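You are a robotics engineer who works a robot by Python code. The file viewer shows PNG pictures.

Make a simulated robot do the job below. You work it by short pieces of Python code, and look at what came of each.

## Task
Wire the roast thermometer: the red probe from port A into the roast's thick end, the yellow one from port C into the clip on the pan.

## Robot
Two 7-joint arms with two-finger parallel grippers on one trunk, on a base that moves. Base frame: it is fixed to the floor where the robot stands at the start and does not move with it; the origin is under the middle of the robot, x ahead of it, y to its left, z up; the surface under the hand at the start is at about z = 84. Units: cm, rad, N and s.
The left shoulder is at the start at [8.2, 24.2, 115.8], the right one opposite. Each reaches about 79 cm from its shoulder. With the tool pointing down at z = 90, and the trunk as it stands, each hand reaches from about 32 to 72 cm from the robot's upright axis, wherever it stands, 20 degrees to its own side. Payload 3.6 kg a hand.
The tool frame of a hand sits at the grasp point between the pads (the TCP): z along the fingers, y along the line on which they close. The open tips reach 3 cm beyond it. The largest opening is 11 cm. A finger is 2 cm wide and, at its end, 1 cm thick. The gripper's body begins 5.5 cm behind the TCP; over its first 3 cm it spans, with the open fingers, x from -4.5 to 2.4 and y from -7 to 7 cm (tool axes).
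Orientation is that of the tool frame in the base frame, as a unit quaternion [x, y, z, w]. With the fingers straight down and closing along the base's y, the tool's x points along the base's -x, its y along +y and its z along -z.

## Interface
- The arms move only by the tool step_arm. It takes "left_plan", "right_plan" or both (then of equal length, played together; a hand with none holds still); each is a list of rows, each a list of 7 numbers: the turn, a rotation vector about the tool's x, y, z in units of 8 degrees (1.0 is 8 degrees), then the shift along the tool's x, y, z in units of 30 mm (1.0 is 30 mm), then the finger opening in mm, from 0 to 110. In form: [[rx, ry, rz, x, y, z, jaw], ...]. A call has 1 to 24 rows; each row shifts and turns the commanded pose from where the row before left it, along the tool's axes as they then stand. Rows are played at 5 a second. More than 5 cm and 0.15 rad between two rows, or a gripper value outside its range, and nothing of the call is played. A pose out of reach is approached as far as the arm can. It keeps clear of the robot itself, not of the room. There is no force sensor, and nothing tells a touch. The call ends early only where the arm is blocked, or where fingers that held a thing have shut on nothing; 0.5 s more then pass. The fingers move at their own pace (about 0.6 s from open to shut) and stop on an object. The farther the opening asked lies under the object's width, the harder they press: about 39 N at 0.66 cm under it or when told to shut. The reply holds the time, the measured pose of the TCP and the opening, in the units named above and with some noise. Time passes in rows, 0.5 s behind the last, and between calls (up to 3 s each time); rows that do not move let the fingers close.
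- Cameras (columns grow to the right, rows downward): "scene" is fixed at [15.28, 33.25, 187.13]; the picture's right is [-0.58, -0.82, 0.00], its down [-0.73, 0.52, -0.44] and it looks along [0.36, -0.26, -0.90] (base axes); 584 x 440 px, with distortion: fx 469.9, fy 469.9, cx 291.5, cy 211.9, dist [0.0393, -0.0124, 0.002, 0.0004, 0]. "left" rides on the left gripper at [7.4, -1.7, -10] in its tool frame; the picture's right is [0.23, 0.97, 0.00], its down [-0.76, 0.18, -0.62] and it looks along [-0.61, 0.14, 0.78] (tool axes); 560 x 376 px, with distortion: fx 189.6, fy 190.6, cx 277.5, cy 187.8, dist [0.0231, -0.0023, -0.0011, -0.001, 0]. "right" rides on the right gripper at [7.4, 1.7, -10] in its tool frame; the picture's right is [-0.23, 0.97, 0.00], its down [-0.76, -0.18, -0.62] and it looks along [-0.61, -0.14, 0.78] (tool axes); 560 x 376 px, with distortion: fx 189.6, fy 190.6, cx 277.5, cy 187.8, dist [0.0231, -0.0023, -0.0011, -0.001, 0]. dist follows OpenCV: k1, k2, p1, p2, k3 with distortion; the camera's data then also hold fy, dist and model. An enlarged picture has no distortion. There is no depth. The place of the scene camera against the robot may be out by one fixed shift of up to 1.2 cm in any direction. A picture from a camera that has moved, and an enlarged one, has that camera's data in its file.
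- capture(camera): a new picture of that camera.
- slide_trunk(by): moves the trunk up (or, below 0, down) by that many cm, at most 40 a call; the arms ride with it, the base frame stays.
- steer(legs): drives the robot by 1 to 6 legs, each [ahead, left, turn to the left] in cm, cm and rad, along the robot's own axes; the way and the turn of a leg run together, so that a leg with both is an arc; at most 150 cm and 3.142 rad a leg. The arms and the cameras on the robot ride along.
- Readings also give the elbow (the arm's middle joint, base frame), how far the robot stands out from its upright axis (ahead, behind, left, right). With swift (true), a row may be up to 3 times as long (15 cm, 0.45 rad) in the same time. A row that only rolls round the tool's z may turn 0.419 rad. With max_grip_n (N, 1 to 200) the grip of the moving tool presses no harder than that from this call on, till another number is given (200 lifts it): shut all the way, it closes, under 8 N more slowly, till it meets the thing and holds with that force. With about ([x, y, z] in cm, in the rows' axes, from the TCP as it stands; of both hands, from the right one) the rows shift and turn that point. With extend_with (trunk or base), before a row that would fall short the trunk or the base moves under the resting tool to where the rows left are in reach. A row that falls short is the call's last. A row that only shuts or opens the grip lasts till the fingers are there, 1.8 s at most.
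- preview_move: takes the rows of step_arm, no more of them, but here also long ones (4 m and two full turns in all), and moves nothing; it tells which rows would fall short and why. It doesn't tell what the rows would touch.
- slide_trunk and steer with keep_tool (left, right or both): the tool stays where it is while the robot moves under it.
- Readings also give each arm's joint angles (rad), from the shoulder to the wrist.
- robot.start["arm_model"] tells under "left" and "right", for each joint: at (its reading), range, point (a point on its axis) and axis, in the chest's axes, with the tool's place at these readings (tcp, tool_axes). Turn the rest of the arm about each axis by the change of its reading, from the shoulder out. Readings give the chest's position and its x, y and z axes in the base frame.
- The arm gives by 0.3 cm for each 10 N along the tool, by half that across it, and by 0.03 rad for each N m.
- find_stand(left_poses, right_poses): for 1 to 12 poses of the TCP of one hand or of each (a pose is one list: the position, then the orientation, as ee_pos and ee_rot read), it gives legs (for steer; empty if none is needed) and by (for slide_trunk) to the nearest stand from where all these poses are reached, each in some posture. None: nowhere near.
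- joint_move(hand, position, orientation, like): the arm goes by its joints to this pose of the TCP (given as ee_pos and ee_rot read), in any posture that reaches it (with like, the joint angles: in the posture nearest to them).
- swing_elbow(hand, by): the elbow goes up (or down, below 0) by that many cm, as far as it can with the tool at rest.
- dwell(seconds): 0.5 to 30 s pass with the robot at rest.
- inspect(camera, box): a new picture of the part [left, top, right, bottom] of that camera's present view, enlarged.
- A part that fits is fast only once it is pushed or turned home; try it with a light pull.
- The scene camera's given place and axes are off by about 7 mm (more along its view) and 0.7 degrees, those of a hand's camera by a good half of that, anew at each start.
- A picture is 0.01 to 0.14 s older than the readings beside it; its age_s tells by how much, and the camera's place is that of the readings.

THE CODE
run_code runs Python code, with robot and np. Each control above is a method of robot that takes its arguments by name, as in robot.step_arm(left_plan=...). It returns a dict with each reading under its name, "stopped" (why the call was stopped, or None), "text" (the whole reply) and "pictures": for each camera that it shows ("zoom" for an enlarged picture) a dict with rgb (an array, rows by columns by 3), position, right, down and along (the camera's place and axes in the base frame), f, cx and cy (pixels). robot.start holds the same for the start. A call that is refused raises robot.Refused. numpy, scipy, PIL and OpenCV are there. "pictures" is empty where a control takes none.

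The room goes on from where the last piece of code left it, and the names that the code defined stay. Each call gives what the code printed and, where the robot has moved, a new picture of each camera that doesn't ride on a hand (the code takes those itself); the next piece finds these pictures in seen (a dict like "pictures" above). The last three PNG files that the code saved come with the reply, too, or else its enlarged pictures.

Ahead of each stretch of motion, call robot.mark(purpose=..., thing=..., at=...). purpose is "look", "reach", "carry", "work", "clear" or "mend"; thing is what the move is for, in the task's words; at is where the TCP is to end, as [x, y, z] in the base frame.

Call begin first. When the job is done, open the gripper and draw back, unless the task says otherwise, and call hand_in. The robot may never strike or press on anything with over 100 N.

Request:
begin()

```text
The code runs in /workdir/runs/start0.
clock: 0.0
left_ee_pos: [40.32, 35.46, 113.1]
left_ee_rot: [0.0, 1.0, 0.0, 0.0]
left_opening: 10.98
left_joint angles: [2.225, 1.243, -1.581, 1.984, 2.861, -2.461, 1.754]
left_elbow: [19.67, 52.69, 121.44]
right_ee_pos: [40.31, -8.05, 113.47]
right_ee_rot: [0.0, 1.0, 0.0, 0.0]
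right_opening: 11.02
right_joint angles: [2.302, 0.482, -1.667, 1.904, -1.667, 1.913, -2.36]
right_elbow: [32.59, -36.04, 130.82]
trunk travel left (down, up): [-27.4, 48.9]
robot x, y, heading: [0.16, -0.22, -0.001]
stands out: [46.3, 27.7, 59.4, 42.0]
chest position: [6.18, -0.01, 116.1]
chest axes: [[0.9851, 0.0, -0.1722], [0.0, 1.0, -0.0001], [0.1722, 0.0001, 0.9851]]
at 0 s; pictures: scene
```

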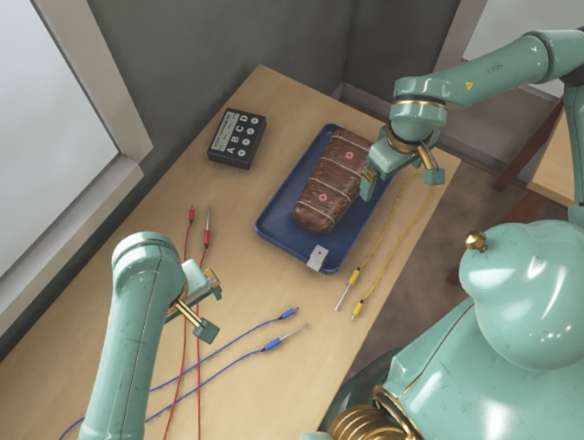

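```python
from PIL import Image
import json
print(robot.start.keys())
print(robot.start['text'])
print(robot.start['arm_model'])
p=robot.start['pictures']['scene']
print({k:v for k,v in p.items() if k!='rgb'})
def save(p,name,s=1):
    im=Image.fromarray(np.asarray(p['rgb']).astype(np.uint8))
    if s!=1: im=im.resize((int(im.width*s),int(im.height*s)),Image.LANCZOS)
    im.save(name)
r=robot.capture(camera='left'); L0=r['pictures']['left']; save(L0,'l.png',2)
r=robot.capture(camera='right'); R0=r['pictures']['right']; save(R0,'r.png',2)
r=robot.capture(camera='scene'); S0=r['pictures']['scene']; save(S0,'s.png',2)
print(r['text'])
print({k:v for k,v in L0.items() if k!='rgb'})
```

```text
dict_keys(['stopped', 'text', 'clock', 'left_ee_pos', 'left_ee_rot', 'left_opening', 'left_joint angles', 'left_elbow', 'right_ee_pos', 'right_ee_rot', 'right_opening', 'right_joint angles', 'right_elbow', 'trunk travel left (down, up)', 'robot x, y, heading', 'stands out', 'chest position', 'chest axes', 'pictures', 'arm_model'])
clock: 0.0
left_ee_pos: [40.32, 35.46, 113.1]
left_ee_rot: [0.0, 1.0, 0.0, 0.0]
left_opening: 10.98
left_joint angles: [2.225, 1.243, -1.581, 1.984, 2.861, -2.461, 1.754]
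left_elbow: [19.67, 52.69, 121.44]
right_ee_pos: [40.31, -8.05, 113.47]
right_ee_rot: [0.0, 1.0, 0.0, 0.0]
right_opening: 11.02
right_joint angles: [2.302, 0.482, -1.667, 1.904, -1.667, 1.913, -2.36]
right_elbow: [32.59, -36.04, 130.82]
trunk travel left (down, up): [-27.4, 48.9]
robot x, y, heading: [0.16, -0.22, -0.001]
stands out: [46.3, 27.7, 59.4, 42.0]
chest position: [6.18, -0.01, 116.1]
chest axes: [[0.9851, 0.0, -0.1722], [0.0, 1.0, -0.0001], [0.1722, 0.0001, 0.9851]]
{'left': {'at': [2.22495, 1.24198, -1.58109, 1.98392, 2.8599, -2.46126, 1.75458], 'range': [[-1.15192, 2.96706], [-0.40143, 2.56563], [-2.56563, 2.56563], [0.03491, 2.51327], [-2.86234, 2.86234], [-2.86234, 2.86234], [-3.00197, 3.00197]], 'point': [[1.94, 17.35, 0.02], [1.94, 24.16, 0.02], [4.33, 33.01, 1.86], [12.13, 52.74, 7.82], [19.15, 48.66, 13.07], [30.71, 35.43, 21.72], [31.66, 35.43, 16.3]], 'axis': [[0.0, -1.0, -0.0001], [-0.6089, -0.0001, 0.7932], [-0.2561, -0.9464, -0.1968], [0.6011, 0.0035, -0.7991], [-0.5905, 0.6758, -0.4412], [-0.925, 0.1577, 0.3458], [-0.1725, 0.0, 0.985]], 'slides': [False, False, False, False, False, False, False], 'tcp': [33.99, 35.43, 3.0], 'tool_axes': [[-0.985, -0.0007, -0.1725], [-0.0007, 1.0, -0.0002], [0.1725, 0.0, -0.985]]}, 'right': {'at': [2.30157, 0.48154, -1.66609, 1.90433, -1.66661, 1.91218, -2.35934], 'range': [[-1.15192, 2.96706], [-0.40143, 2.56563], [-2.56563, 2.56563], [0.03491, 2.51327], [-2.86234, 2.86234], [-2.86234, 2.86234], [-3.00197, 3.00197]], 'point': [[1.94, -17.38, 0.02], [1.94, -24.19, 0.02], [8.11, -28.52, 5.55], [23.71, -36.06, 19.17], [27.46, -27.42, 21.31], [30.76, -8.12, 21.9], [31.7, -8.12, 16.48]], 'axis': [[0.0, -1.0, -0.0001], [0.6678, 0.0001, -0.7443], [0.6597, -0.4632, 0.5918], [-0.632, 0.0842, 0.7704], [0.1682, 0.9853, 0.0303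], [-0.5155, 0.614, -0.5976], [0.172, 0.0001, -0.9851]], 'slides': [False, False, False, False, False, False, False], 'tcp': [34.02, -8.12, 3.18], 'tool_axes': [[-0.9851, -0.0005, -0.172], [-0.0005, 1.0, 0.0001], [0.172, 0.0001, -0.9851]]}}
{'position': array([ 15.28,  33.25, 187.13]), 'right': array([-0.5754, -0.8179,  0.    ]), 'down': array([-0.733 ,  0.5156, -0.4437]), 'along': array([ 0.3629, -0.2553, -0.8962]), 'f': 469.9, 'cx': 291.5, 'cy': 211.9, 'fy': 469.9, 'dist': array([ 0.0393, -0.0124,  0.002 ,  0.0004,  0.    ]), 'model': 'radial', 'age_s': 0.024}
taken
{'position': array([ 32.91,  33.87, 123.28]), 'right': array([-2.284e-01,  9.736e-01, -9.000e-04]), 'down': array([0.7608, 0.1791, 0.6238]), 'along': array([ 0.6076,  0.1418, -0.7815]), 'f': 189.6, 'cx': 277.5, 'cy': 187.8, 'fy': 190.6, 'dist': array([ 0.0231, -0.0023, -0.0011, -0.001 ,  0.    ]), 'model': 'radial', 'age_s': 0.048}
at 0 s; pictures: l.png, r.png, s.png
```

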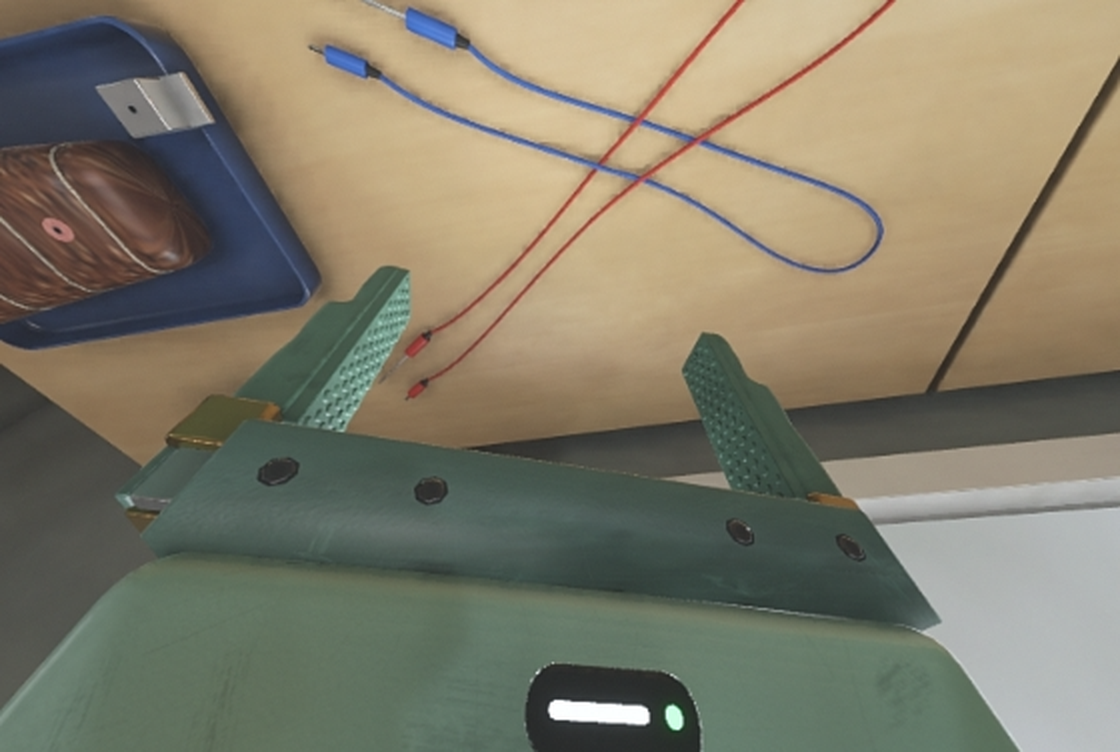

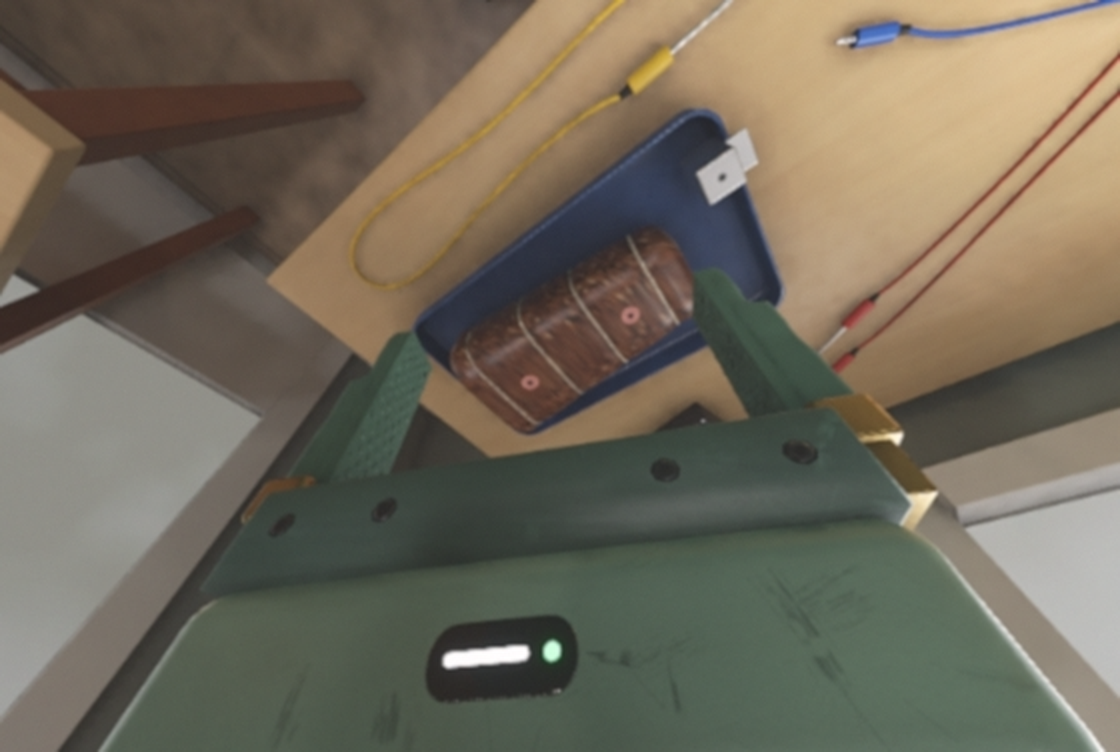

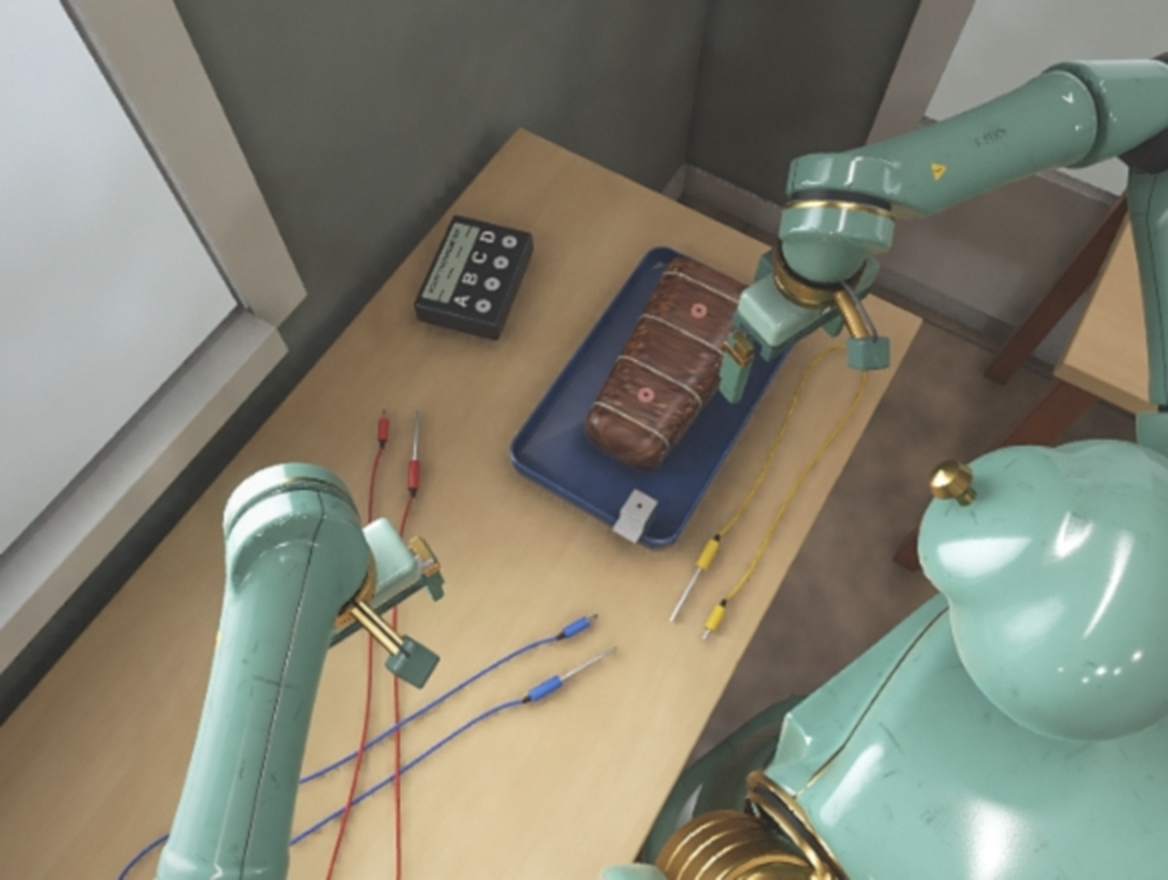

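```python
Z={}
def insp(cam,box,name):
    r=robot.inspect(camera=cam,box=box)
    p=r['pictures']['zoom']; Z[name]=p; save(p,name+'.png')
    print(name,p['rgb'].shape,{k:v for k,v in p.items() if k!='rgb'})
    return p
insp('scene',[195,95,285,180],'thermo')
insp('scene',[280,115,400,245],'roast')
insp('scene',[295,235,385,325],'yel')
```

```text
thermo (443, 584, 3) {'position': array([ 15.28,  33.25, 187.13]), 'right': array([-0.5754, -0.8179,  0.    ]), 'down': array([-0.733 ,  0.5156, -0.4437]), 'along': array([ 0.3629, -0.2553, -0.8962]), 'f': 2450.6, 'cx': 560.1, 'cy': 609.0, 'age_s': 0.024}
roast (443, 584, 3) {'position': array([ 15.28,  33.25, 187.13]), 'right': array([-0.5754, -0.8179,  0.    ]), 'down': array([-0.733 ,  0.5156, -0.4437]), 'along': array([ 0.3629, -0.2553, -0.8962]), 'f': 1600.7, 'cx': 127.0, 'cy': 329.9, 'age_s': 0.024}
yel (443, 584, 3) {'position': array([ 15.28,  33.25, 187.13]), 'right': array([-0.5754, -0.8179,  0.    ]), 'down': array([-0.733 ,  0.5156, -0.4437]), 'along': array([ 0.3629, -0.2553, -0.8962]), 'f': 2320.6, 'cx': 53.1, 'cy': -113.9, 'age_s': 0.024}
at 0 s; pictures: thermo.png, roast.png, yel.png
```

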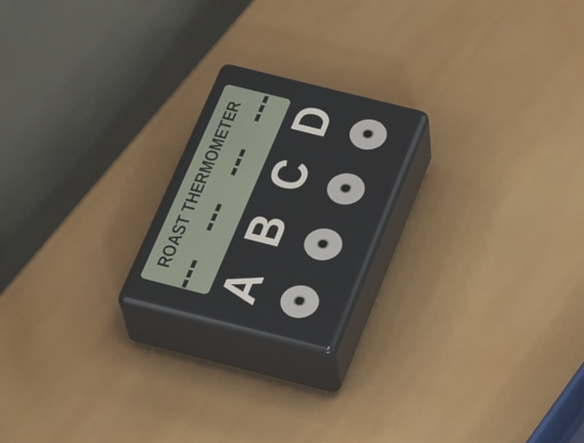

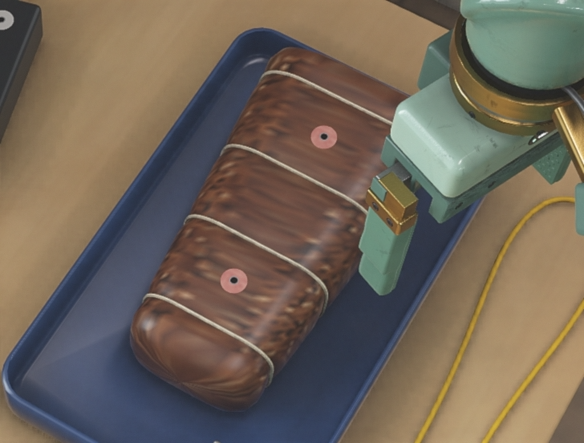

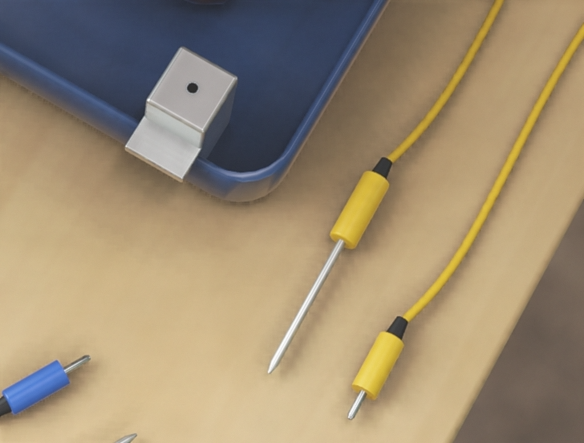

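```python
insp('scene',[165,195,245,265],'red')
insp('right',[205,40,400,225],'rroast')
insp('left',[0,0,180,180],'lroast')
```

```text
red (443, 584, 3) {'position': array([ 15.28,  33.25, 187.13]), 'right': array([-0.5754, -0.8179,  0.    ]), 'down': array([-0.733 ,  0.5156, -0.4437]), 'along': array([ 0.3629, -0.2553, -0.8962]), 'f': 2972.8, 'cx': 838.2, 'cy': 107.2, 'age_s': 0.024}
rroast (375, 560, 3) {'position': array([ 32.88,  -6.46, 123.48]), 'right': array([ 0.2278,  0.9738, -0.    ]), 'down': array([ 0.7623, -0.1783,  0.6222]), 'along': array([ 0.6058, -0.1417, -0.7829]), 'f': 391.6, 'cx': 228.8, 'cy': 299.0, 'age_s': 0.044}
lroast (375, 560, 3) {'position': array([ 32.91,  33.87, 123.28]), 'right': array([-2.284e-01,  9.736e-01, -9.000e-04]), 'down': array([0.7608, 0.1791, 0.6238]), 'along': array([ 0.6076,  0.1418, -0.7815]), 'f': 407.8, 'cx': 596.8, 'cy': 390.6, 'age_s': 0.048}
at 0 s; pictures: red.png, rroast.png, lroast.png
```

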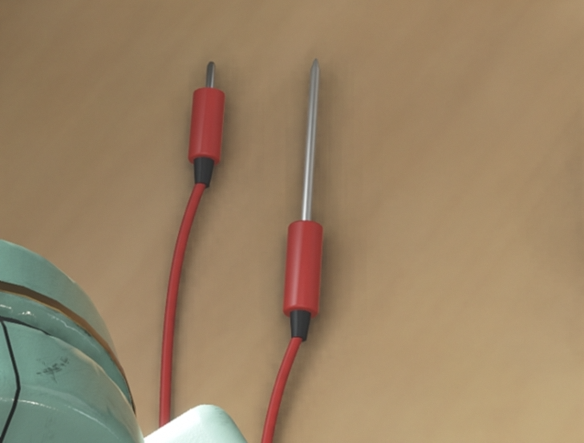

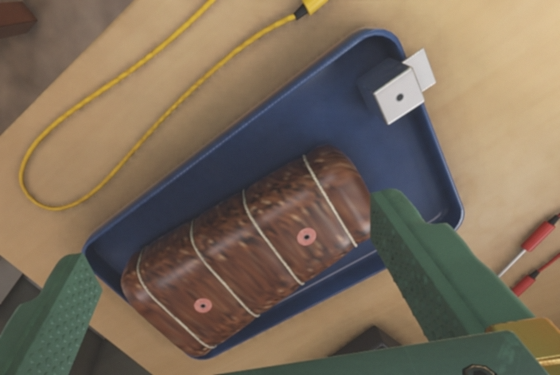

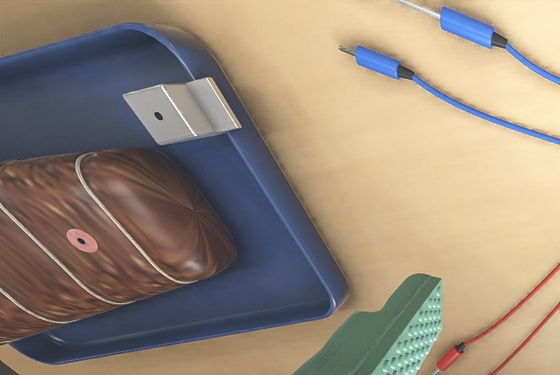

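```python
import cv2
from scipy.spatial.transform import Rotation as Rot
np.set_printoptions(precision=3,suppress=True)
def Kd(p):
    K=np.array([[p['f'],0,p['cx']],[0,p.get('fy',p['f']),p['cy']],[0,0,1.]])
    return K,np.array(p.get('dist',np.zeros(5)),float)
def camR(p):
    M=np.array([p['right'],p['down'],p['along']],float).T
    U,_,V=np.linalg.svd(M); return U@V
def ray(p,u,v):
    K,d=Kd(p)
    x=cv2.undistortPoints(np.array([[[u,v]]],float),K,d)[0,0]
    w=camR(p)@np.array([x[0],x[1],1]); return np.array(p['position'],float),w/np.linalg.norm(w)
def onz(p,u,v,z):
    o,w=ray(p,u,v); return o+w*(z-o[2])/w[2]
def proj(p,X):
    K,d=Kd(p); Xc=(np.atleast_2d(X)-p['position'])@camR(p)
    return cv2.projectPoints(Xc.astype(float),np.zeros(3),np.zeros(3),K,d)[0][:,0]
def tri(*obs):
    A=np.zeros((3,3));b=np.zeros(3);rs=[ray(*o) for o in obs]
    for o,w in rs:
        M=np.eye(3)-np.outer(w,w);A+=M;b+=M@o
    X=np.linalg.solve(A,b)
    return X,[round(float(np.linalg.norm(np.cross(X-o,w))),2) for o,w in rs]
print('clip',tri((Z['yel'],192.5,88),(Z['rroast'],400,97),(Z['lroast'],158.5,116)))
print('clip LR',tri((Z['rroast'],400,97),(Z['lroast'],158.5,116)))
print('h1',tri((Z['roast'],234,280.5),(Z['rroast'],306.5,236.5),(Z['lroast'],81.5,240.5)))
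print('h1 LR',tri((Z['rroast'],306.5,236.5),(Z['lroast'],81.5,240.5)))
print('h1 SR',tri((Z['roast'],234,280.5),(Z['rroast'],306.5,236.5)))
print('h2',tri((Z['roast'],324,137),(Z['rroast'],203,305.5)))
insp('right',[290,0,470,120],'r2')
insp('left',[170,140,250,210],'l2')
insp('scene',[250,290,330,360],'blue')
```

```text
clip (array([42.651,  5.479, 89.436]), [0.7, 0.34, 0.44])
clip LR (array([42.473,  5.089, 89.572]), [0.0, 0.0])
h1 (array([52.986, -3.121, 90.425]), [0.73, 0.41, 0.41])
h1 LR (array([52.754, -3.471, 90.556]), [0.1, 0.1])
h1 SR (array([54.154, -3.276, 88.133]), [0.06, 0.06])
h2 (array([ 59.767, -15.673,  88.859]), [0.17, 0.17])
r2 (375, 560, 3) {'position': array([ 32.88,  -6.46, 123.48]), 'right': array([ 0.228,  0.974, -0.   ]), 'down': array([ 0.762, -0.178,  0.622]), 'along': array([ 0.606, -0.142, -0.783]), 'f': 602.4, 'cx': -39.5, 'cy': 582.2, 'age_s': 0.044}
l2 (375, 560, 3) {'position': array([ 32.91,  33.87, 123.28]), 'right': array([-0.228,  0.974, -0.001]), 'down': array([0.761, 0.179, 0.624]), 'along': array([ 0.608,  0.142, -0.781]), 'f': 1024.6, 'cx': 641.9, 'cy': 256.0, 'age_s': 0.048}
blue (443, 584, 3) {'position': array([ 15.28,  33.25, 187.13]), 'right': array([-0.575, -0.818,  0.   ]), 'down': array([-0.733,  0.516, -0.444]), 'along': array([ 0.363, -0.255, -0.896]), 'f': 3000.9, 'cx': 301.3, 'cy': -497.9, 'age_s': 0.024}
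at 0 s; pictures: r2.png, l2.png, blue.png
```

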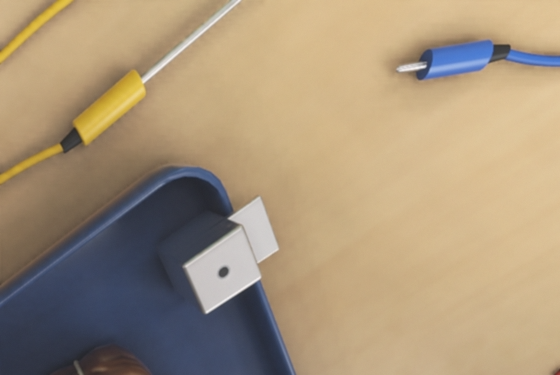

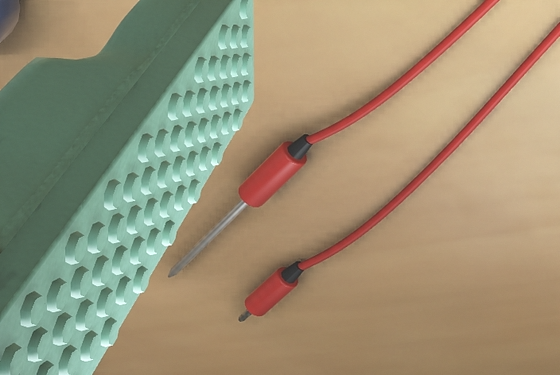

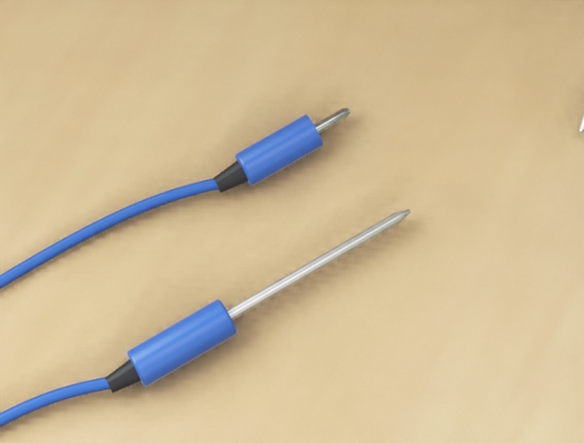

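```python
insp('left',[280,45,370,105],'cross')
insp('scene',[150,345,230,425],'cross2')
insp('left',[320,150,440,260],'fing')
```

```text
cross (375, 560, 3) {'position': array([ 32.91,  33.87, 123.28]), 'right': array([-0.228,  0.974, -0.001]), 'down': array([0.761, 0.179, 0.624]), 'along': array([ 0.608,  0.142, -0.781]), 'f': 1190.5, 'cx': -15.9, 'cy': 883.3, 'age_s': 0.048}
cross2 (443, 584, 3) {'position': array([ 15.28,  33.25, 187.13]), 'right': array([-0.575, -0.818,  0.   ]), 'down': array([-0.733,  0.516, -0.444]), 'along': array([ 0.363, -0.255, -0.896]), 'f': 2636.3, 'cx': 857.0, 'cy': -740.4, 'age_s': 0.024}
fing (375, 560, 3) {'position': array([ 32.91,  33.87, 123.28]), 'right': array([-0.228,  0.974, -0.001]), 'down': array([0.761, 0.179, 0.624]), 'along': array([ 0.608,  0.142, -0.781]), 'f': 652.3, 'cx': -69.0, 'cy': 129.0, 'age_s': 0.048}
at 0 s; pictures: cross.png, cross2.png, fing.png
```

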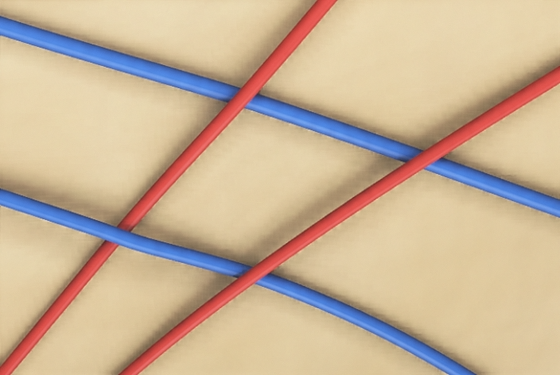

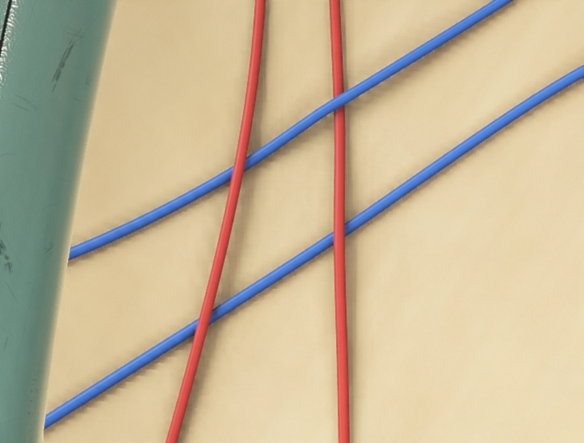

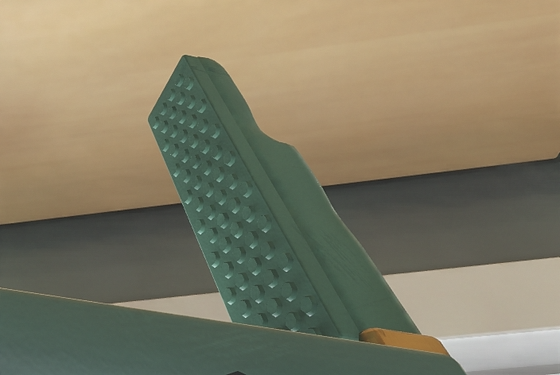

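```python
from scipy.optimize import least_squares
for k in ['thermo','roast','yel','red','blue','cross2']: Z[k]['cam']='scene'
for k in ['rroast','r2']: Z[k]['cam']='right'
for k in ['lroast','l2','cross','fing']: Z[k]['cam']='left'
Z['S0']=S0;S0['cam']='scene';Z['L0']=L0;L0['cam']='left';Z['R0']=R0;R0['cam']='right'
OBS={
'clip':[('yel',192.5,88),('rroast',400,97),('lroast',158.5,116),('r2',224,272)],
'h1':[('roast',234,280.5),('rroast',306.5,236.5),('lroast',81.5,240.5)],
'h2':[('roast',324,137),('rroast',203,305.5)],
'bpt':[('blue',349,110),('r2',396,69.5),('lroast',339,48)],
'bpb':[('blue',218,185),('r2',509,52),('lroast',413,76)],
'bqb':[('blue',108,385),('lroast',507,44)],
'yqb':[('yel',387,159),('r2',62,147)],
'rqt':[('red',316,58),('l2',169,276)],
'rpt':[('red',212,61),('l2',240,320)],
'rqb':[('red',298,339),('l2',310,140)],
'rpb':[('red',202,185),('l2',302,266)],
'x1':[('cross2',338,101),('cross',116,236)],
'x2':[('cross2',339,235),('cross',243,97)],
'x3':[('cross2',239,169),('cross',255,273)],
'x4':[('cross2',205,320),('cross',425,158)],
}
CAL={c:np.zeros(6) for c in ['scene','left','right']}
def cor(p,cal=None):
    c=(cal or CAL)[p['cam']]; R=camR(p); q=dict(p)
    q['position']=np.array(p['position'])+R@c[:3]
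    R2=R@Rot.from_rotvec(c[3:]).as_matrix()
    q['right'],q['down'],q['along']=R2.T
    return q
def BA(OBS,extra=None,verbose=True):
    names=list(OBS); X0=[tri(*[(cor(Z[o[0]]),o[1],o[2]) for o in OBS[n]])[0] for n in names]
    x0=np.concatenate([CAL['scene'],CAL['left'],CAL['right']]+X0)
    def res(x,rep=False):
        cal={'scene':x[:6],'left':x[6:12],'right':x[12:18]}
        r=[x[:3]/0.7,x[3:6]/0.009,x[6:9]/0.3,x[9:12]/0.005,x[12:15]/0.3,x[15:18]/0.005]
        cache={}
        for i,n in enumerate(names):
            X=x[18+3*i:21+3*i]
            for o in OBS[n]:
                if o[0] not in cache: cache[o[0]]=cor(Z[o[0]],cal)
                p=cache[o[0]]
                s=np.hypot(1.0,0 if p['cam']=='scene' else p['f']*0.0012)
                e=(proj(p,X)[0]-o[1:3]); r.append(e/s)
                if rep and np.abs(e/s).max()>1.8: print('  ',n,o,e)
        if extra: r.append(extra(cal,{n:x[18+3*i:21+3*i] for i,n in enumerate(names)}))
        return np.concatenate(r)
    s=least_squares(res,x0,loss='soft_l1',f_scale=2); x=s.x
    res(x,verbose)
    return {'scene':x[:6],'left':x[6:12],'right':x[12:18]},{n:x[18+3*i:21+3*i] for i,n in enumerate(names)}
cal,P=BA(OBS); CAL.update(cal)
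for k in cal: print(k,cal[k][:3],np.degrees(cal[k][3:]))
for n in P: print(n,P[n])
def ortho(p,z,xr=(20,90),yr=(-40,70),s=10):
    q=cor(p)
    xs=np.arange(xr[1],xr[0],-1/s); ys=np.arange(yr[1],yr[0],-1/s)
    Y,X=np.meshgrid(ys,xs); pts=np.stack([X.ravel(),Y.ravel(),np.full(X.size,z)],1)
    Xc=(pts-q['position'])@camR(q); K,d=Kd(q)
    x=Xc[:,0]/Xc[:,2];y=Xc[:,1]/Xc[:,2];r2=x*x+y*y
    f=1+d[0]*r2+d[1]*r2*r2
    u=K[0,0]*(x*f+2*d[2]*x*y+d[3]*(r2+2*x*x))+K[0,2]; v=K[1,1]*(y*f+d[2]*(r2+2*y*y)+2*d[3]*x*y)+K[1,2]
    bad=(Xc[:,2]<=0)|(r2>4); u[bad]=-1
    im=cv2.remap(np.asarray(p['rgb']).astype(np.uint8),u.reshape(X.shape).astype(np.float32),v.reshape(X.shape).astype(np.float32),cv2.INTER_CUBIC)
    return im
def grid(im,xr,yr,s,st=10):
    im=im.copy()
    for x in np.arange(np.ceil(xr[0]/st)*st,xr[1],st):
        r=int(round((xr[1]-x)*s)); cv2.line(im,(0,r),(im.shape[1],r),(255,255,255),1); cv2.putText(im,'%g'%x,(2,r-2),0,0.4,(0,255,0),1)
    for y in np.arange(np.ceil(yr[0]/st)*st,yr[1],st):
        c=int(round((yr[1]-y)*s)); cv2.line(im,(c,0),(c,im.shape[0]),(255,255,255),1); cv2.putText(im,'%g'%y,(c+2,12),0,0.4,(0,255,0),1)
    return im
Image.fromarray(grid(ortho(S0,84.3),(20,90),(-40,70),10)).save('o1.png')
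Image.fromarray(grid(ortho(L0,84.3),(20,90),(-40,70),10)).save('o2.png')
Image.fromarray(grid(ortho(R0,84.3),(20,90),(-40,70),10)).save('o3.png')
```

```text
scene [ 0.565 -0.104  0.053] [-0.02   0.253  0.159]
left [ 0.043 -0.014  0.223] [-0.034 -0.12   0.328]
right [ 0.006  0.052 -0.188] [ 0.011  0.227 -0.409]
clip [42.397  5.262 89.424]
h1 [52.699 -3.328 90.47 ]
h2 [ 57.601 -14.852  92.012]
bpt [36.304 15.234 83.757]
bpb [36.784 20.481 83.845]
bqb [33.331 27.322 84.066]
yqb [35.789 -1.577 83.953]
rqt [70.07  18.311 83.855]
rpt [72.301 21.696 83.862]
rqb [60.232 24.962 84.063]
rpb [67.885 24.699 83.877]
x1 [39.041 39.4   83.514]
x2 [34.915 41.826 83.429]
x3 [38.969 43.634 83.983]
x4 [35.098 47.228 84.035]
at 0 s; pictures: o1.png, o2.png, o3.png
```

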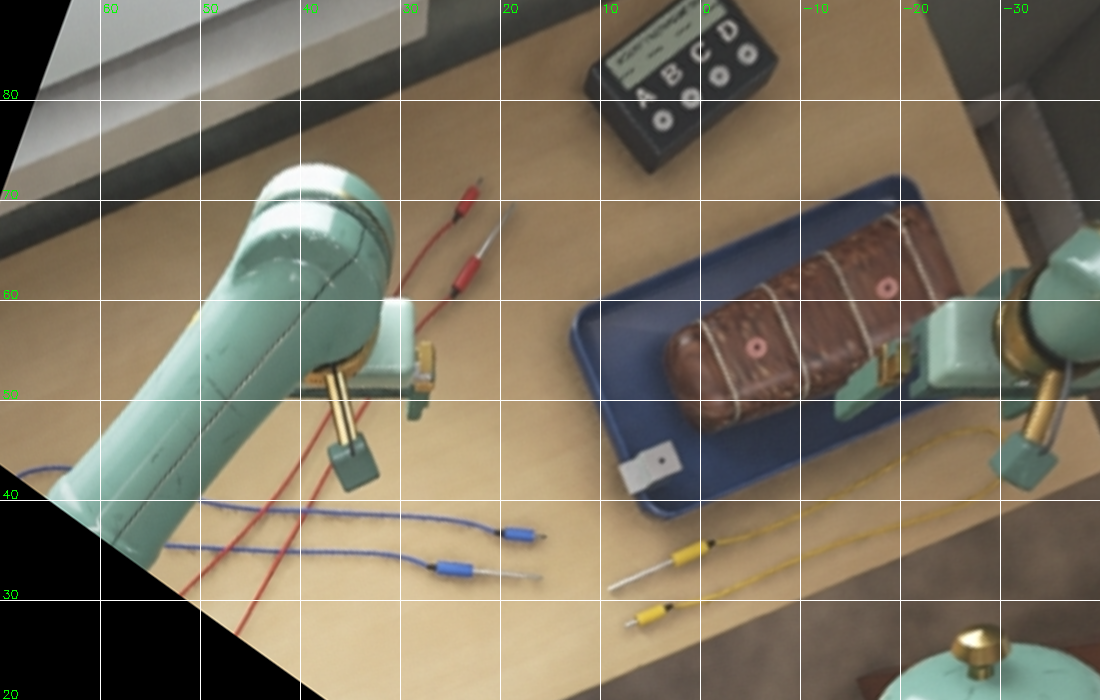

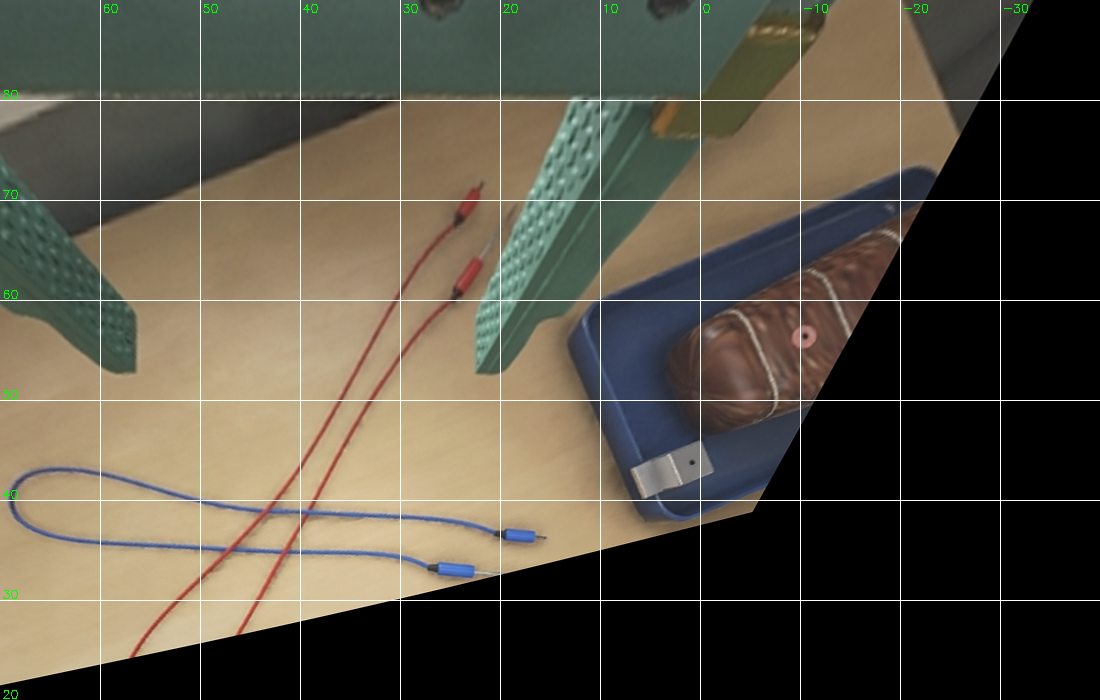

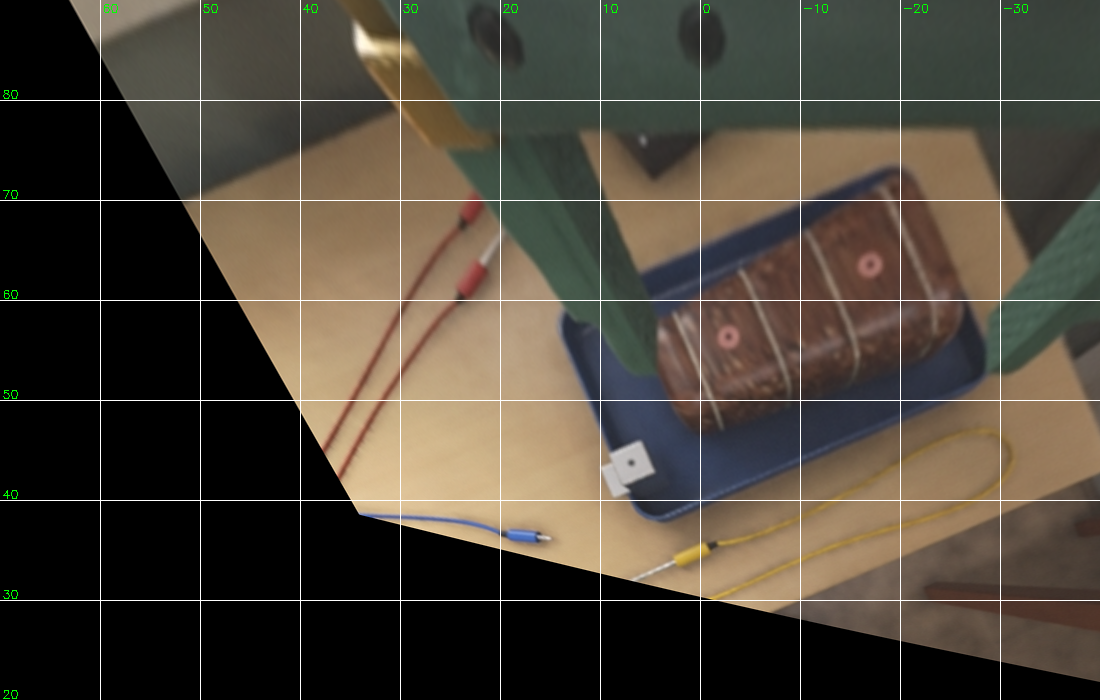

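```python
from scipy.spatial.transform import Slerp
from scipy.interpolate import CubicSpline, PchipInterpolator
ST={'r':robot.start}
def pose(h,r=None):
    r=r or ST['r']; return np.array(r[h+'_ee_pos'],float),Rot.from_quat(r[h+'_ee_rot'])
def hv(hd): return np.array([np.cos(np.radians(hd)),np.sin(np.radians(hd)),0])
UP=np.array([0,0,1.])
def Rpick(hd,t):
    t=np.radians(t); z=hv(hd)*np.sin(t)-UP*np.cos(t); x=-hv(hd)*np.cos(t)-UP*np.sin(t)
    return Rot.from_matrix(np.array([x,np.cross(z,x),z]).T)
def Rins(hd,t):
    t=np.radians(t); z=hv(hd)*np.cos(t)-UP*np.sin(t); x=hv(hd)*np.sin(t)+UP*np.cos(t)
    return Rot.from_matrix(np.array([x,np.cross(z,x),z]).T)
def rows_from(p0,R0,poses,jaws):
    rows=[];p,R=p0,R0
    for (q,S),j in zip(poses,jaws):
        rv=(R.inv()*S).as_rotvec(); d=R.inv().apply(q-p)
        rows.append([*(np.degrees(rv)/8).tolist(),*(d/3).tolist(),float(j)]); p,R=q,S
    return rows
# finger corners
pL,RL=pose('left')
for uv in [(186,55),(149,119)]:
    o,w=ray(cor(Z['fing']),*uv); o=RL.inv().apply(o-pL); w=RL.inv().apply(w); print('corner',o+w*(5.49-o[1])/w[1])
for uv in [(442,277)]:
    o,w=ray(cor(Z['lroast']),*uv); o=RL.inv().apply(o-pL); w=RL.inv().apply(w); print('corner',o+w*(-5.49-o[1])/w[1])
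o,w=ray(cor(Z['l2']),254,100); o=RL.inv().apply(o-pL); w=RL.inv().apply(w); print('corner',o+w*(-5.49-o[1])/w[1])
T=cor(Z['thermo'])
b=onz(T,337,392,83.3); print('thermo bottom corner',b)
for z in (86,86.5,87,87.5): print(z,onz(T,331,354,z),onz(T,299.5,301,z),onz(T,345.5,188,z))
Y=cor(Z['yel'])
for n,uv in dict(qt=(269,374),qf=(343,241),qr=(375,180),qb=(387,159),pt=(349,419),pf=(364,392),pr=(391,339),pb=(403,319)).items(): print(n,onz(Y,*uv,83.95))
AM=robot.start['arm_model']
def FK(h,q,r=None):
    r=r or ST['r']; m=AM[h]; R=np.eye(3);t=np.zeros(3);pts=[]
    for i in range(7):
        a=np.array(m['axis'][i]);c=np.array(m['point'][i]); pts.append(R@c+t)
        Ri=Rot.from_rotvec(a/np.linalg.norm(a)*(q[i]-m['at'][i])).as_matrix()
        t=R@(c-Ri@c)+t; R=R@Ri
    C=np.array(r['chest axes']).T; c0=np.array(r['chest position'])
    return C@(R@np.array(m['tcp'])+t)+c0, Rot.from_matrix(C@R@np.array(m['tool_axes']).T), [C@p+c0 for p in pts]
print(FK('left',robot.start['left_joint angles'])[2])
print(robot.find_stand(left_poses=[[69,24,86.5,*Rpick(-34,25).as_quat()],[61,24,86.5,*Rpick(-34,25).as_quat()],[74,6.5,89.5,*Rins(-40,25).as_quat()],[57,-12.5,97,*Rins(-70,25).as_quat()]],
  right_poses=[[29,4,86.5,*Rpick(112,25).as_quat()],[35,0,86.5,*Rpick(112,25).as_quat()],[78,-1,89.5,*Rins(8,25).as_quat()],[41.5,3,95,*Rins(70,25).as_quat()]]))
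```

```text
corner [1.214 5.49  1.91 ]
corner [-0.612  5.49   1.968]
corner [ 0.439 -5.49   3.627]
corner [-1.666 -5.49   3.622]
thermo bottom corner [72.889  4.822 83.3  ]
86 [73.357  4.61  86.   ] [76.817  4.204 86.   ] [81.179 -1.339 86.   ]
86.5 [73.069  4.749 86.5  ] [76.512  4.345 86.5  ] [80.852 -1.171 86.5  ]
87 [72.781  4.888 87.   ] [76.207  4.486 87.   ] [80.525 -1.002 87.   ]
87.5 [72.492  5.027 87.5  ] [75.901  4.627 87.5  ] [80.198 -0.834 87.5  ]
qt [30.947  9.184 83.95 ]
qf [33.88  2.6  83.95]
qr [35.329 -0.464 83.95 ]
qb [35.81  -1.574 83.95 ]
pt [27.281  7.517 83.95 ]
pf [27.84   6.211 83.95 ]
pr [29.02   3.699 83.95 ]
pb [29.424  2.67  83.95 ]
[array([  8.095,  17.34 , 115.784]), array([  8.095,  24.15 , 115.783]), array([ 10.758,  33.003, 117.179]), array([ 19.45 ,  52.744, 121.697]), array([ 27.272,  48.673, 125.663]), array([ 40.159,  35.457, 132.203]), array([ 40.158,  35.449, 126.7  ])]
{'stopped': None, 'text': 'legs: [[7.5, 15.0, 0.0], [0.0, 0.0, -0.262]]\nby: 0.0', 'legs': [[7.5, 15.0, 0.0], [0.0, 0.0, -0.262]], 'by': 0.0, 'pictures': {}}
at 0 s; pictures: scene
```

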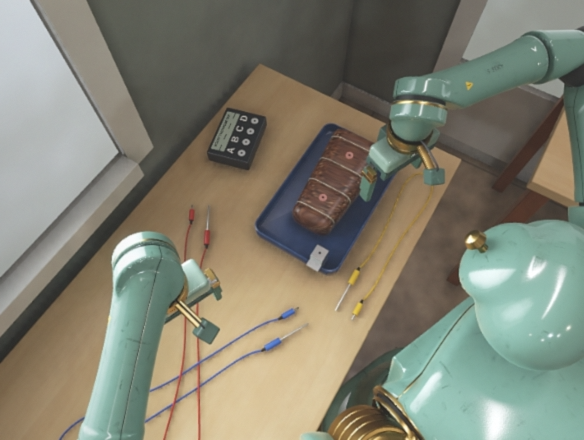

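```python
def fs(h,p,R):
    r=robot.find_stand(**{h+'_poses':[[*map(float,p),*map(float,R.as_quat())]]}); return r['text'].replace('\n',' ')
print('rp',fs('left',[69,24,86.5],Rpick(-34,25)))
print('rq',fs('left',[61,24,86.5],Rpick(-34,25)))
for hd in (-70,-55,-40,-25,-10,5): print('A',hd,fs('left',np.array([76.2,4.5,90])-2.3*hv(hd),Rins(hd,25)),'| C',fs('left',np.array([80.5,-1,90])-2.3*hv(hd),Rins(hd,25)),'| h2',fs('left',np.array([57.6,-14.9,97])-2.3*hv(hd),Rins(hd,25)))
print('yp',fs('right',[29,4,86.5],Rpick(112,25)),fs('left',[29,4,86.5],Rpick(112,25)))
print('yq',fs('right',[35,0,86.5],Rpick(112,25)),fs('left',[35,0,86.5],Rpick(112,25)))
for hd in (-5,8,20,35,50,70,90): print('C',hd,fs('right',np.array([80.5,-1,90])-2.3*hv(hd),Rins(hd,25)),'| clip',fs('right',np.array([42.4,5.3,96])-2.3*hv(hd),Rins(hd,25)))
def insp(cam,box,name,sv=True):
    r=robot.inspect(camera=cam,box=[float(b) for b in box])
    p=r['pictures']['zoom']; p['cam']=cam; Z[name]=p
    p['poses']={h:pose(h) for h in ('left','right')}
    if sv: save(p,name+'.png')
    return p
def sheet(names,fn,cols=2):
    ims=[np.asarray(Z[n]['rgb']).astype(np.uint8) if isinstance(n,str) else n for n in names]
    rows=(len(ims)+cols-1)//cols; out=np.zeros((rows*500,cols*600,3),np.uint8)
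    for i,im in enumerate(ims): out[(i//cols)*500:(i//cols)*500+im.shape[0],(i%cols)*600:(i%cols)*600+im.shape[1]]=im
    Image.fromarray(out).save(fn)
insp('left',[160,115,250,178],'fl1',0);insp('left',[305,145,395,208],'fl2',0)
insp('right',[165,145,255,208],'fr1',0);insp('right',[305,115,395,178],'fr2',0)
sheet(['fl1','fl2','fr1','fr2'],'sh.png')
```

```text
rp legs: [[7.5, 0.0, 0.0]] by: 0.0
rq legs: [] by: 0.0
A -70 legs: [[0.0, 0.0, -0.524]] by: -10.0 | C legs: [[15.0, -7.5, 0.0], [0.0, 0.0, -0.262]] by: 0.0 | h2 legs: [] by: -10.0
A -55 legs: [] by: -20.0 | C legs: [[0.0, 0.0, -0.524]] by: -10.0 | h2 legs: [] by: 0.0
A -40 legs: [] by: -20.0 | C legs: [[15.0, -7.5, 0.0]] by: 0.0 | h2 legs: [] by: 0.0
A -25 legs: [] by: -10.0 | C legs: [[0.0, 0.0, -0.262]] by: -10.0 | h2 legs: [] by: 0.0
A -10 legs: [] by: -10.0 | C legs: [[0.0, 0.0, -0.262]] by: -10.0 | h2 legs: [] by: 0.0
A 5 legs: [] by: -20.0 | C legs: [[15.0, -7.5, 0.0]] by: 0.0 | h2 legs: [[7.5, 0.0, 0.0]] by: 0.0
yp legs: [] by: 0.0 legs: [] by: 0.0
yq legs: [] by: 0.0 legs: [] by: 0.0
C -5 legs: [[0.0, 0.0, 0.262]] by: -10.0 | clip legs: [] by: 10.0
C 8 legs: [[0.0, 0.0, 0.262]] by: -10.0 | clip legs: [] by: 10.0
C 20 legs: [] by: -20.0 | clip legs: [] by: 10.0
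C 35 legs: [[0.0, 0.0, 0.262]] by: -10.0 | clip legs: [] by: 0.0
C 50 legs: [[0.0, 0.0, 0.524]] by: -10.0 | clip legs: [] by: 0.0
C 70 legs: [[15.0, -7.5, 0.0], [0.0, 0.0, 0.262]] by: 0.0 | clip legs: [] by: 0.0
C 90 legs: [[15.0, -7.5, 0.0], [0.0, 0.0, 0.524]] by: 0.0 | clip legs: [] by: 0.0
at 0 s; pictures: scene, sh.png
```

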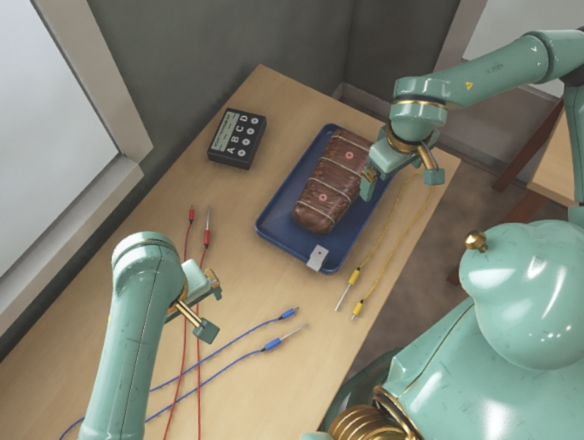

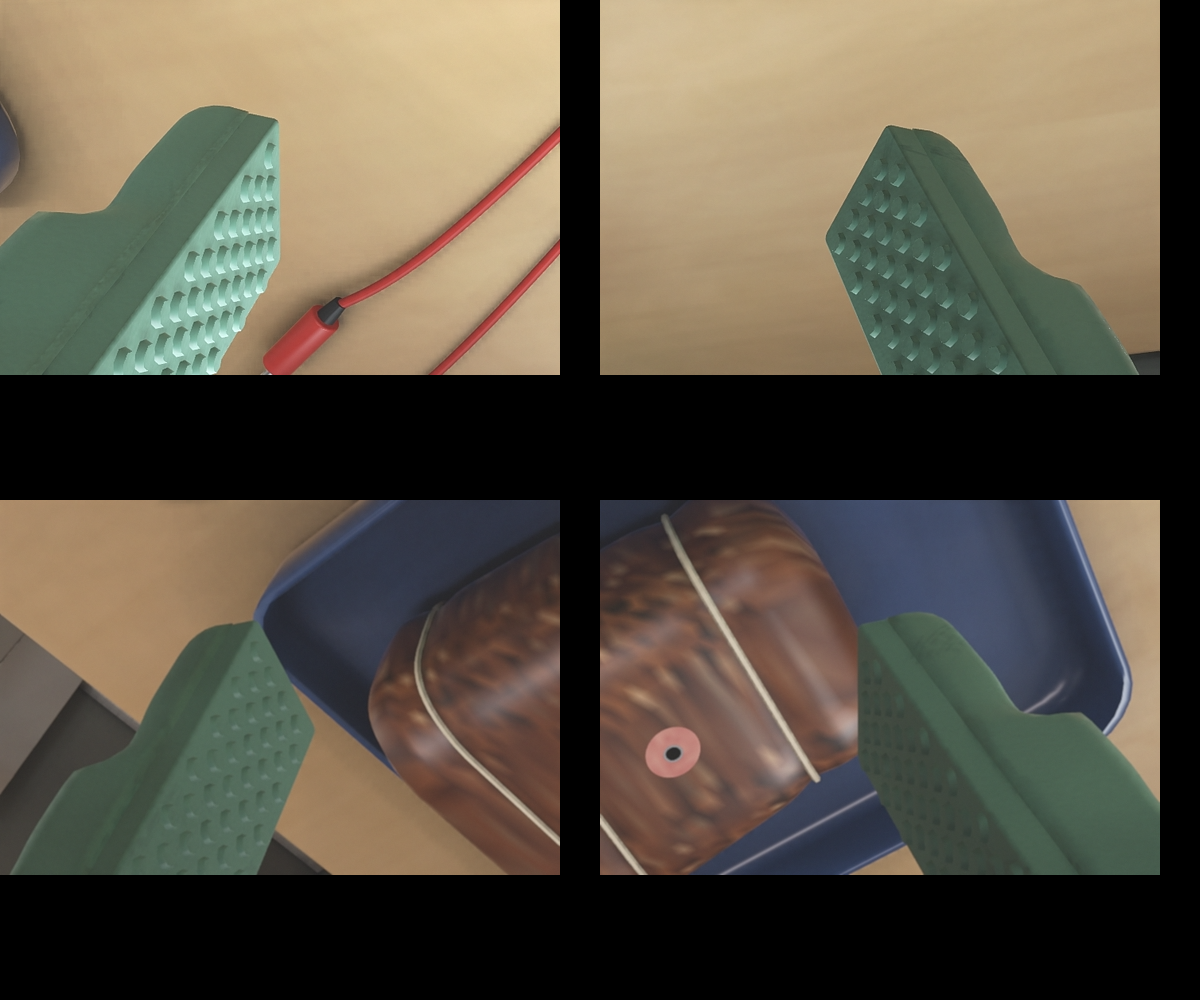

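```python
FING=[('fl1',280,120,1,-5.5),('fl1',279,257,-1,-5.5),('fl2',290,125,1,5.5),('fl2',226,239,-1,5.5),
      ('fr1',256,120,1,-5.5),('fr1',314,230,-1,-5.5),('fr2',259,126,1,5.5),('fr2',259,257,-1,5.5)]
OBS['h1'].append(('fr2',73.5,253))
MOUNT={}
for h,p in (('left',L0),('right',R0)):
    pp,RR=pose(h); MOUNT[h]=(RR.inv().apply(p['position']-pp),RR.inv().as_matrix()@camR(p)); print(h,MOUNT[h])
def fing_res(cal,w=1.0,zt=3.0):
    r=[]
    for n,u,v,sx,y in FING:
        p=Z[n]; pp,RR=p['poses'][p['cam']]
        r.append(proj(cor(p,cal),pp+RR.apply([sx*w,y,zt]))[0]-[u,v])
    return np.concatenate(r)
for zt in (2.6,2.8,3.0):
  for w in (0.95,1.0):
    def extra(cal,P):
        zs=np.array([P[n][2] for n in ('bpt','bpb','bqb','yqb','rpt','rqb','rpb')])
        return np.concatenate([fing_res(cal,w,zt)/2,(zs-zs.mean())/0.08])
    cal,P=BA(OBS,extra)
    print(zt,w,fing_res(cal,w,zt).round(1))
    for k in cal: print('  ',k,cal[k][:3],np.degrees(cal[k][3:]))
    print('  ',P['rpt'],P['rpb'],P['clip'],P['h2'])
p0,Rr0=pose('left')
W=[(np.array([69,24,86.5]),Rpick(-34,25)),(np.array([69,23,95.]),Rpick(-34,25))]
Rm=Rot.from_rotvec([0,0,0])
for sgn in (1,-1):
    mid=Rpick(-37,45)*Rot.from_rotvec([0,0,sgn*np.pi/2])
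    WW=W+[(np.array([71,15,98.]),mid),(np.array([74.4,6,95.]),Rins(-40,25)),(np.array([74.4,6,89.5]),Rins(-40,25))]
    print(sgn,robot.preview_move(left_plan=rows_from(p0,Rr0,WW,[30]*5))['text'])
```

```text
left (array([  7.41,  -1.59, -10.18]), array([[ 0.228, -0.761, -0.608],
       [ 0.974,  0.179,  0.142],
       [ 0.001, -0.624,  0.782]]))
right (array([  7.43,   1.59, -10.01]), array([[-0.228, -0.762, -0.606],
       [ 0.974, -0.178, -0.142],
       [ 0.   , -0.622,  0.783]]))
2.6 0.95 [-0.9 -0.9  1.3  2.  -1.  -0.2  0.4 -1.1 -0.8 -0.6  0.2 -0.8  0.2 -0.6
  0.6  2.9]
   scene [0.344 0.195 1.186] [0.136 0.434 0.02 ]
   left [-0.179 -0.128  0.179] [-0.047 -0.357  0.08 ]
   right [ 0.273  0.149 -0.521] [ 0.013  0.168 -0.31 ]
   [71.5   21.52  84.787] [67.168 24.461 84.787] [42.228  5.384 90.209] [ 57.317 -14.51   92.537]
2.6 1.0 [-0.5 -3.8  1.8  6.2  0.1 -3.  -1.8  1.9 -1.7 -3.3  2.2  2.  -0.  -2.6
  0.1  7.5]
   scene [0.376 0.234 1.132] [0.163 0.427 0.046]
   left [-0.171 -0.143  0.157] [-0.086 -0.38   0.095]
   right [ 0.269  0.119 -0.546] [-0.066  0.182 -0.369]
   [71.529 21.496 84.777] [67.195 24.441 84.776] [42.217  5.371 90.215] [ 57.254 -14.481  92.666]
2.8 0.95 [-0.8 -0.9  1.4  2.  -1.  -0.3  0.3 -1.2 -0.7 -0.7  0.3 -0.8  0.2 -0.7
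  0.6  2.9]
   scene [0.335 0.236 1.364] [0.106 0.442 0.016]
   left [-0.178 -0.247  0.334] [-0.03  -0.358  0.083]
   right [ 0.275  0.031 -0.365] [ 0.033  0.163 -0.314]
   [71.482 21.52  84.589] [67.153 24.46  84.59 ] [42.219  5.383 90.012] [ 57.307 -14.509  92.335]
2.8 1.0 [-0.4 -3.8  1.9  6.2 -0.  -3.  -1.8  1.8 -1.6 -3.4  2.2  2.  -0.1 -2.7
  0.1  7.5]
   scene [0.367 0.275 1.308] [0.133 0.435 0.042]
   left [-0.17  -0.263  0.311] [-0.069 -0.381  0.099]
   right [ 0.271  0.001 -0.391] [-0.046  0.176 -0.373]
   [71.512 21.497 84.579] [67.18  24.441 84.578] [42.209  5.369 90.018] [ 57.244 -14.481  92.465]
3.0 0.95 [-0.8 -0.9  1.4  2.  -1.1 -0.3  0.3 -1.2 -0.7 -0.7  0.3 -0.9  0.2 -0.7
  0.5  2.8]
   scene [0.325 0.278 1.543] [0.078 0.45  0.012]
   left [-0.178 -0.368  0.489] [-0.014 -0.36   0.086]
   right [ 0.276 -0.088 -0.21 ] [ 0.051  0.159 -0.317]
   [71.465 21.52  84.393] [67.138 24.46  84.393] [42.211  5.381 89.815] [ 57.297 -14.508  92.134]
3.0 1.0 [-0.4 -3.8  1.9  6.2 -0.1 -3.1 -1.8  1.8 -1.6 -3.4  2.3  2.  -0.1 -2.7
  0.1  7.5]
   scene [0.357 0.317 1.486] [0.106 0.444 0.039]
   left [-0.17  -0.383  0.466] [-0.053 -0.382  0.102]
   right [ 0.272 -0.118 -0.235] [-0.027  0.171 -0.377]
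   [71.496 21.497 84.381] [67.165 24.441 84.381] [42.201  5.368 89.82 ] [ 57.234 -14.48   92.264]
1 left hand would fall short: row 5 (row 5: joint 7 at its end (1 is at the shoulder); short by 4.8 cm and 0.017 rad; another posture of the arm reaches the last pose; with extend_with the robot looks for a place from which the rows are in reach)
-1 every row is in reach
at 0 s; pictures: scene
```

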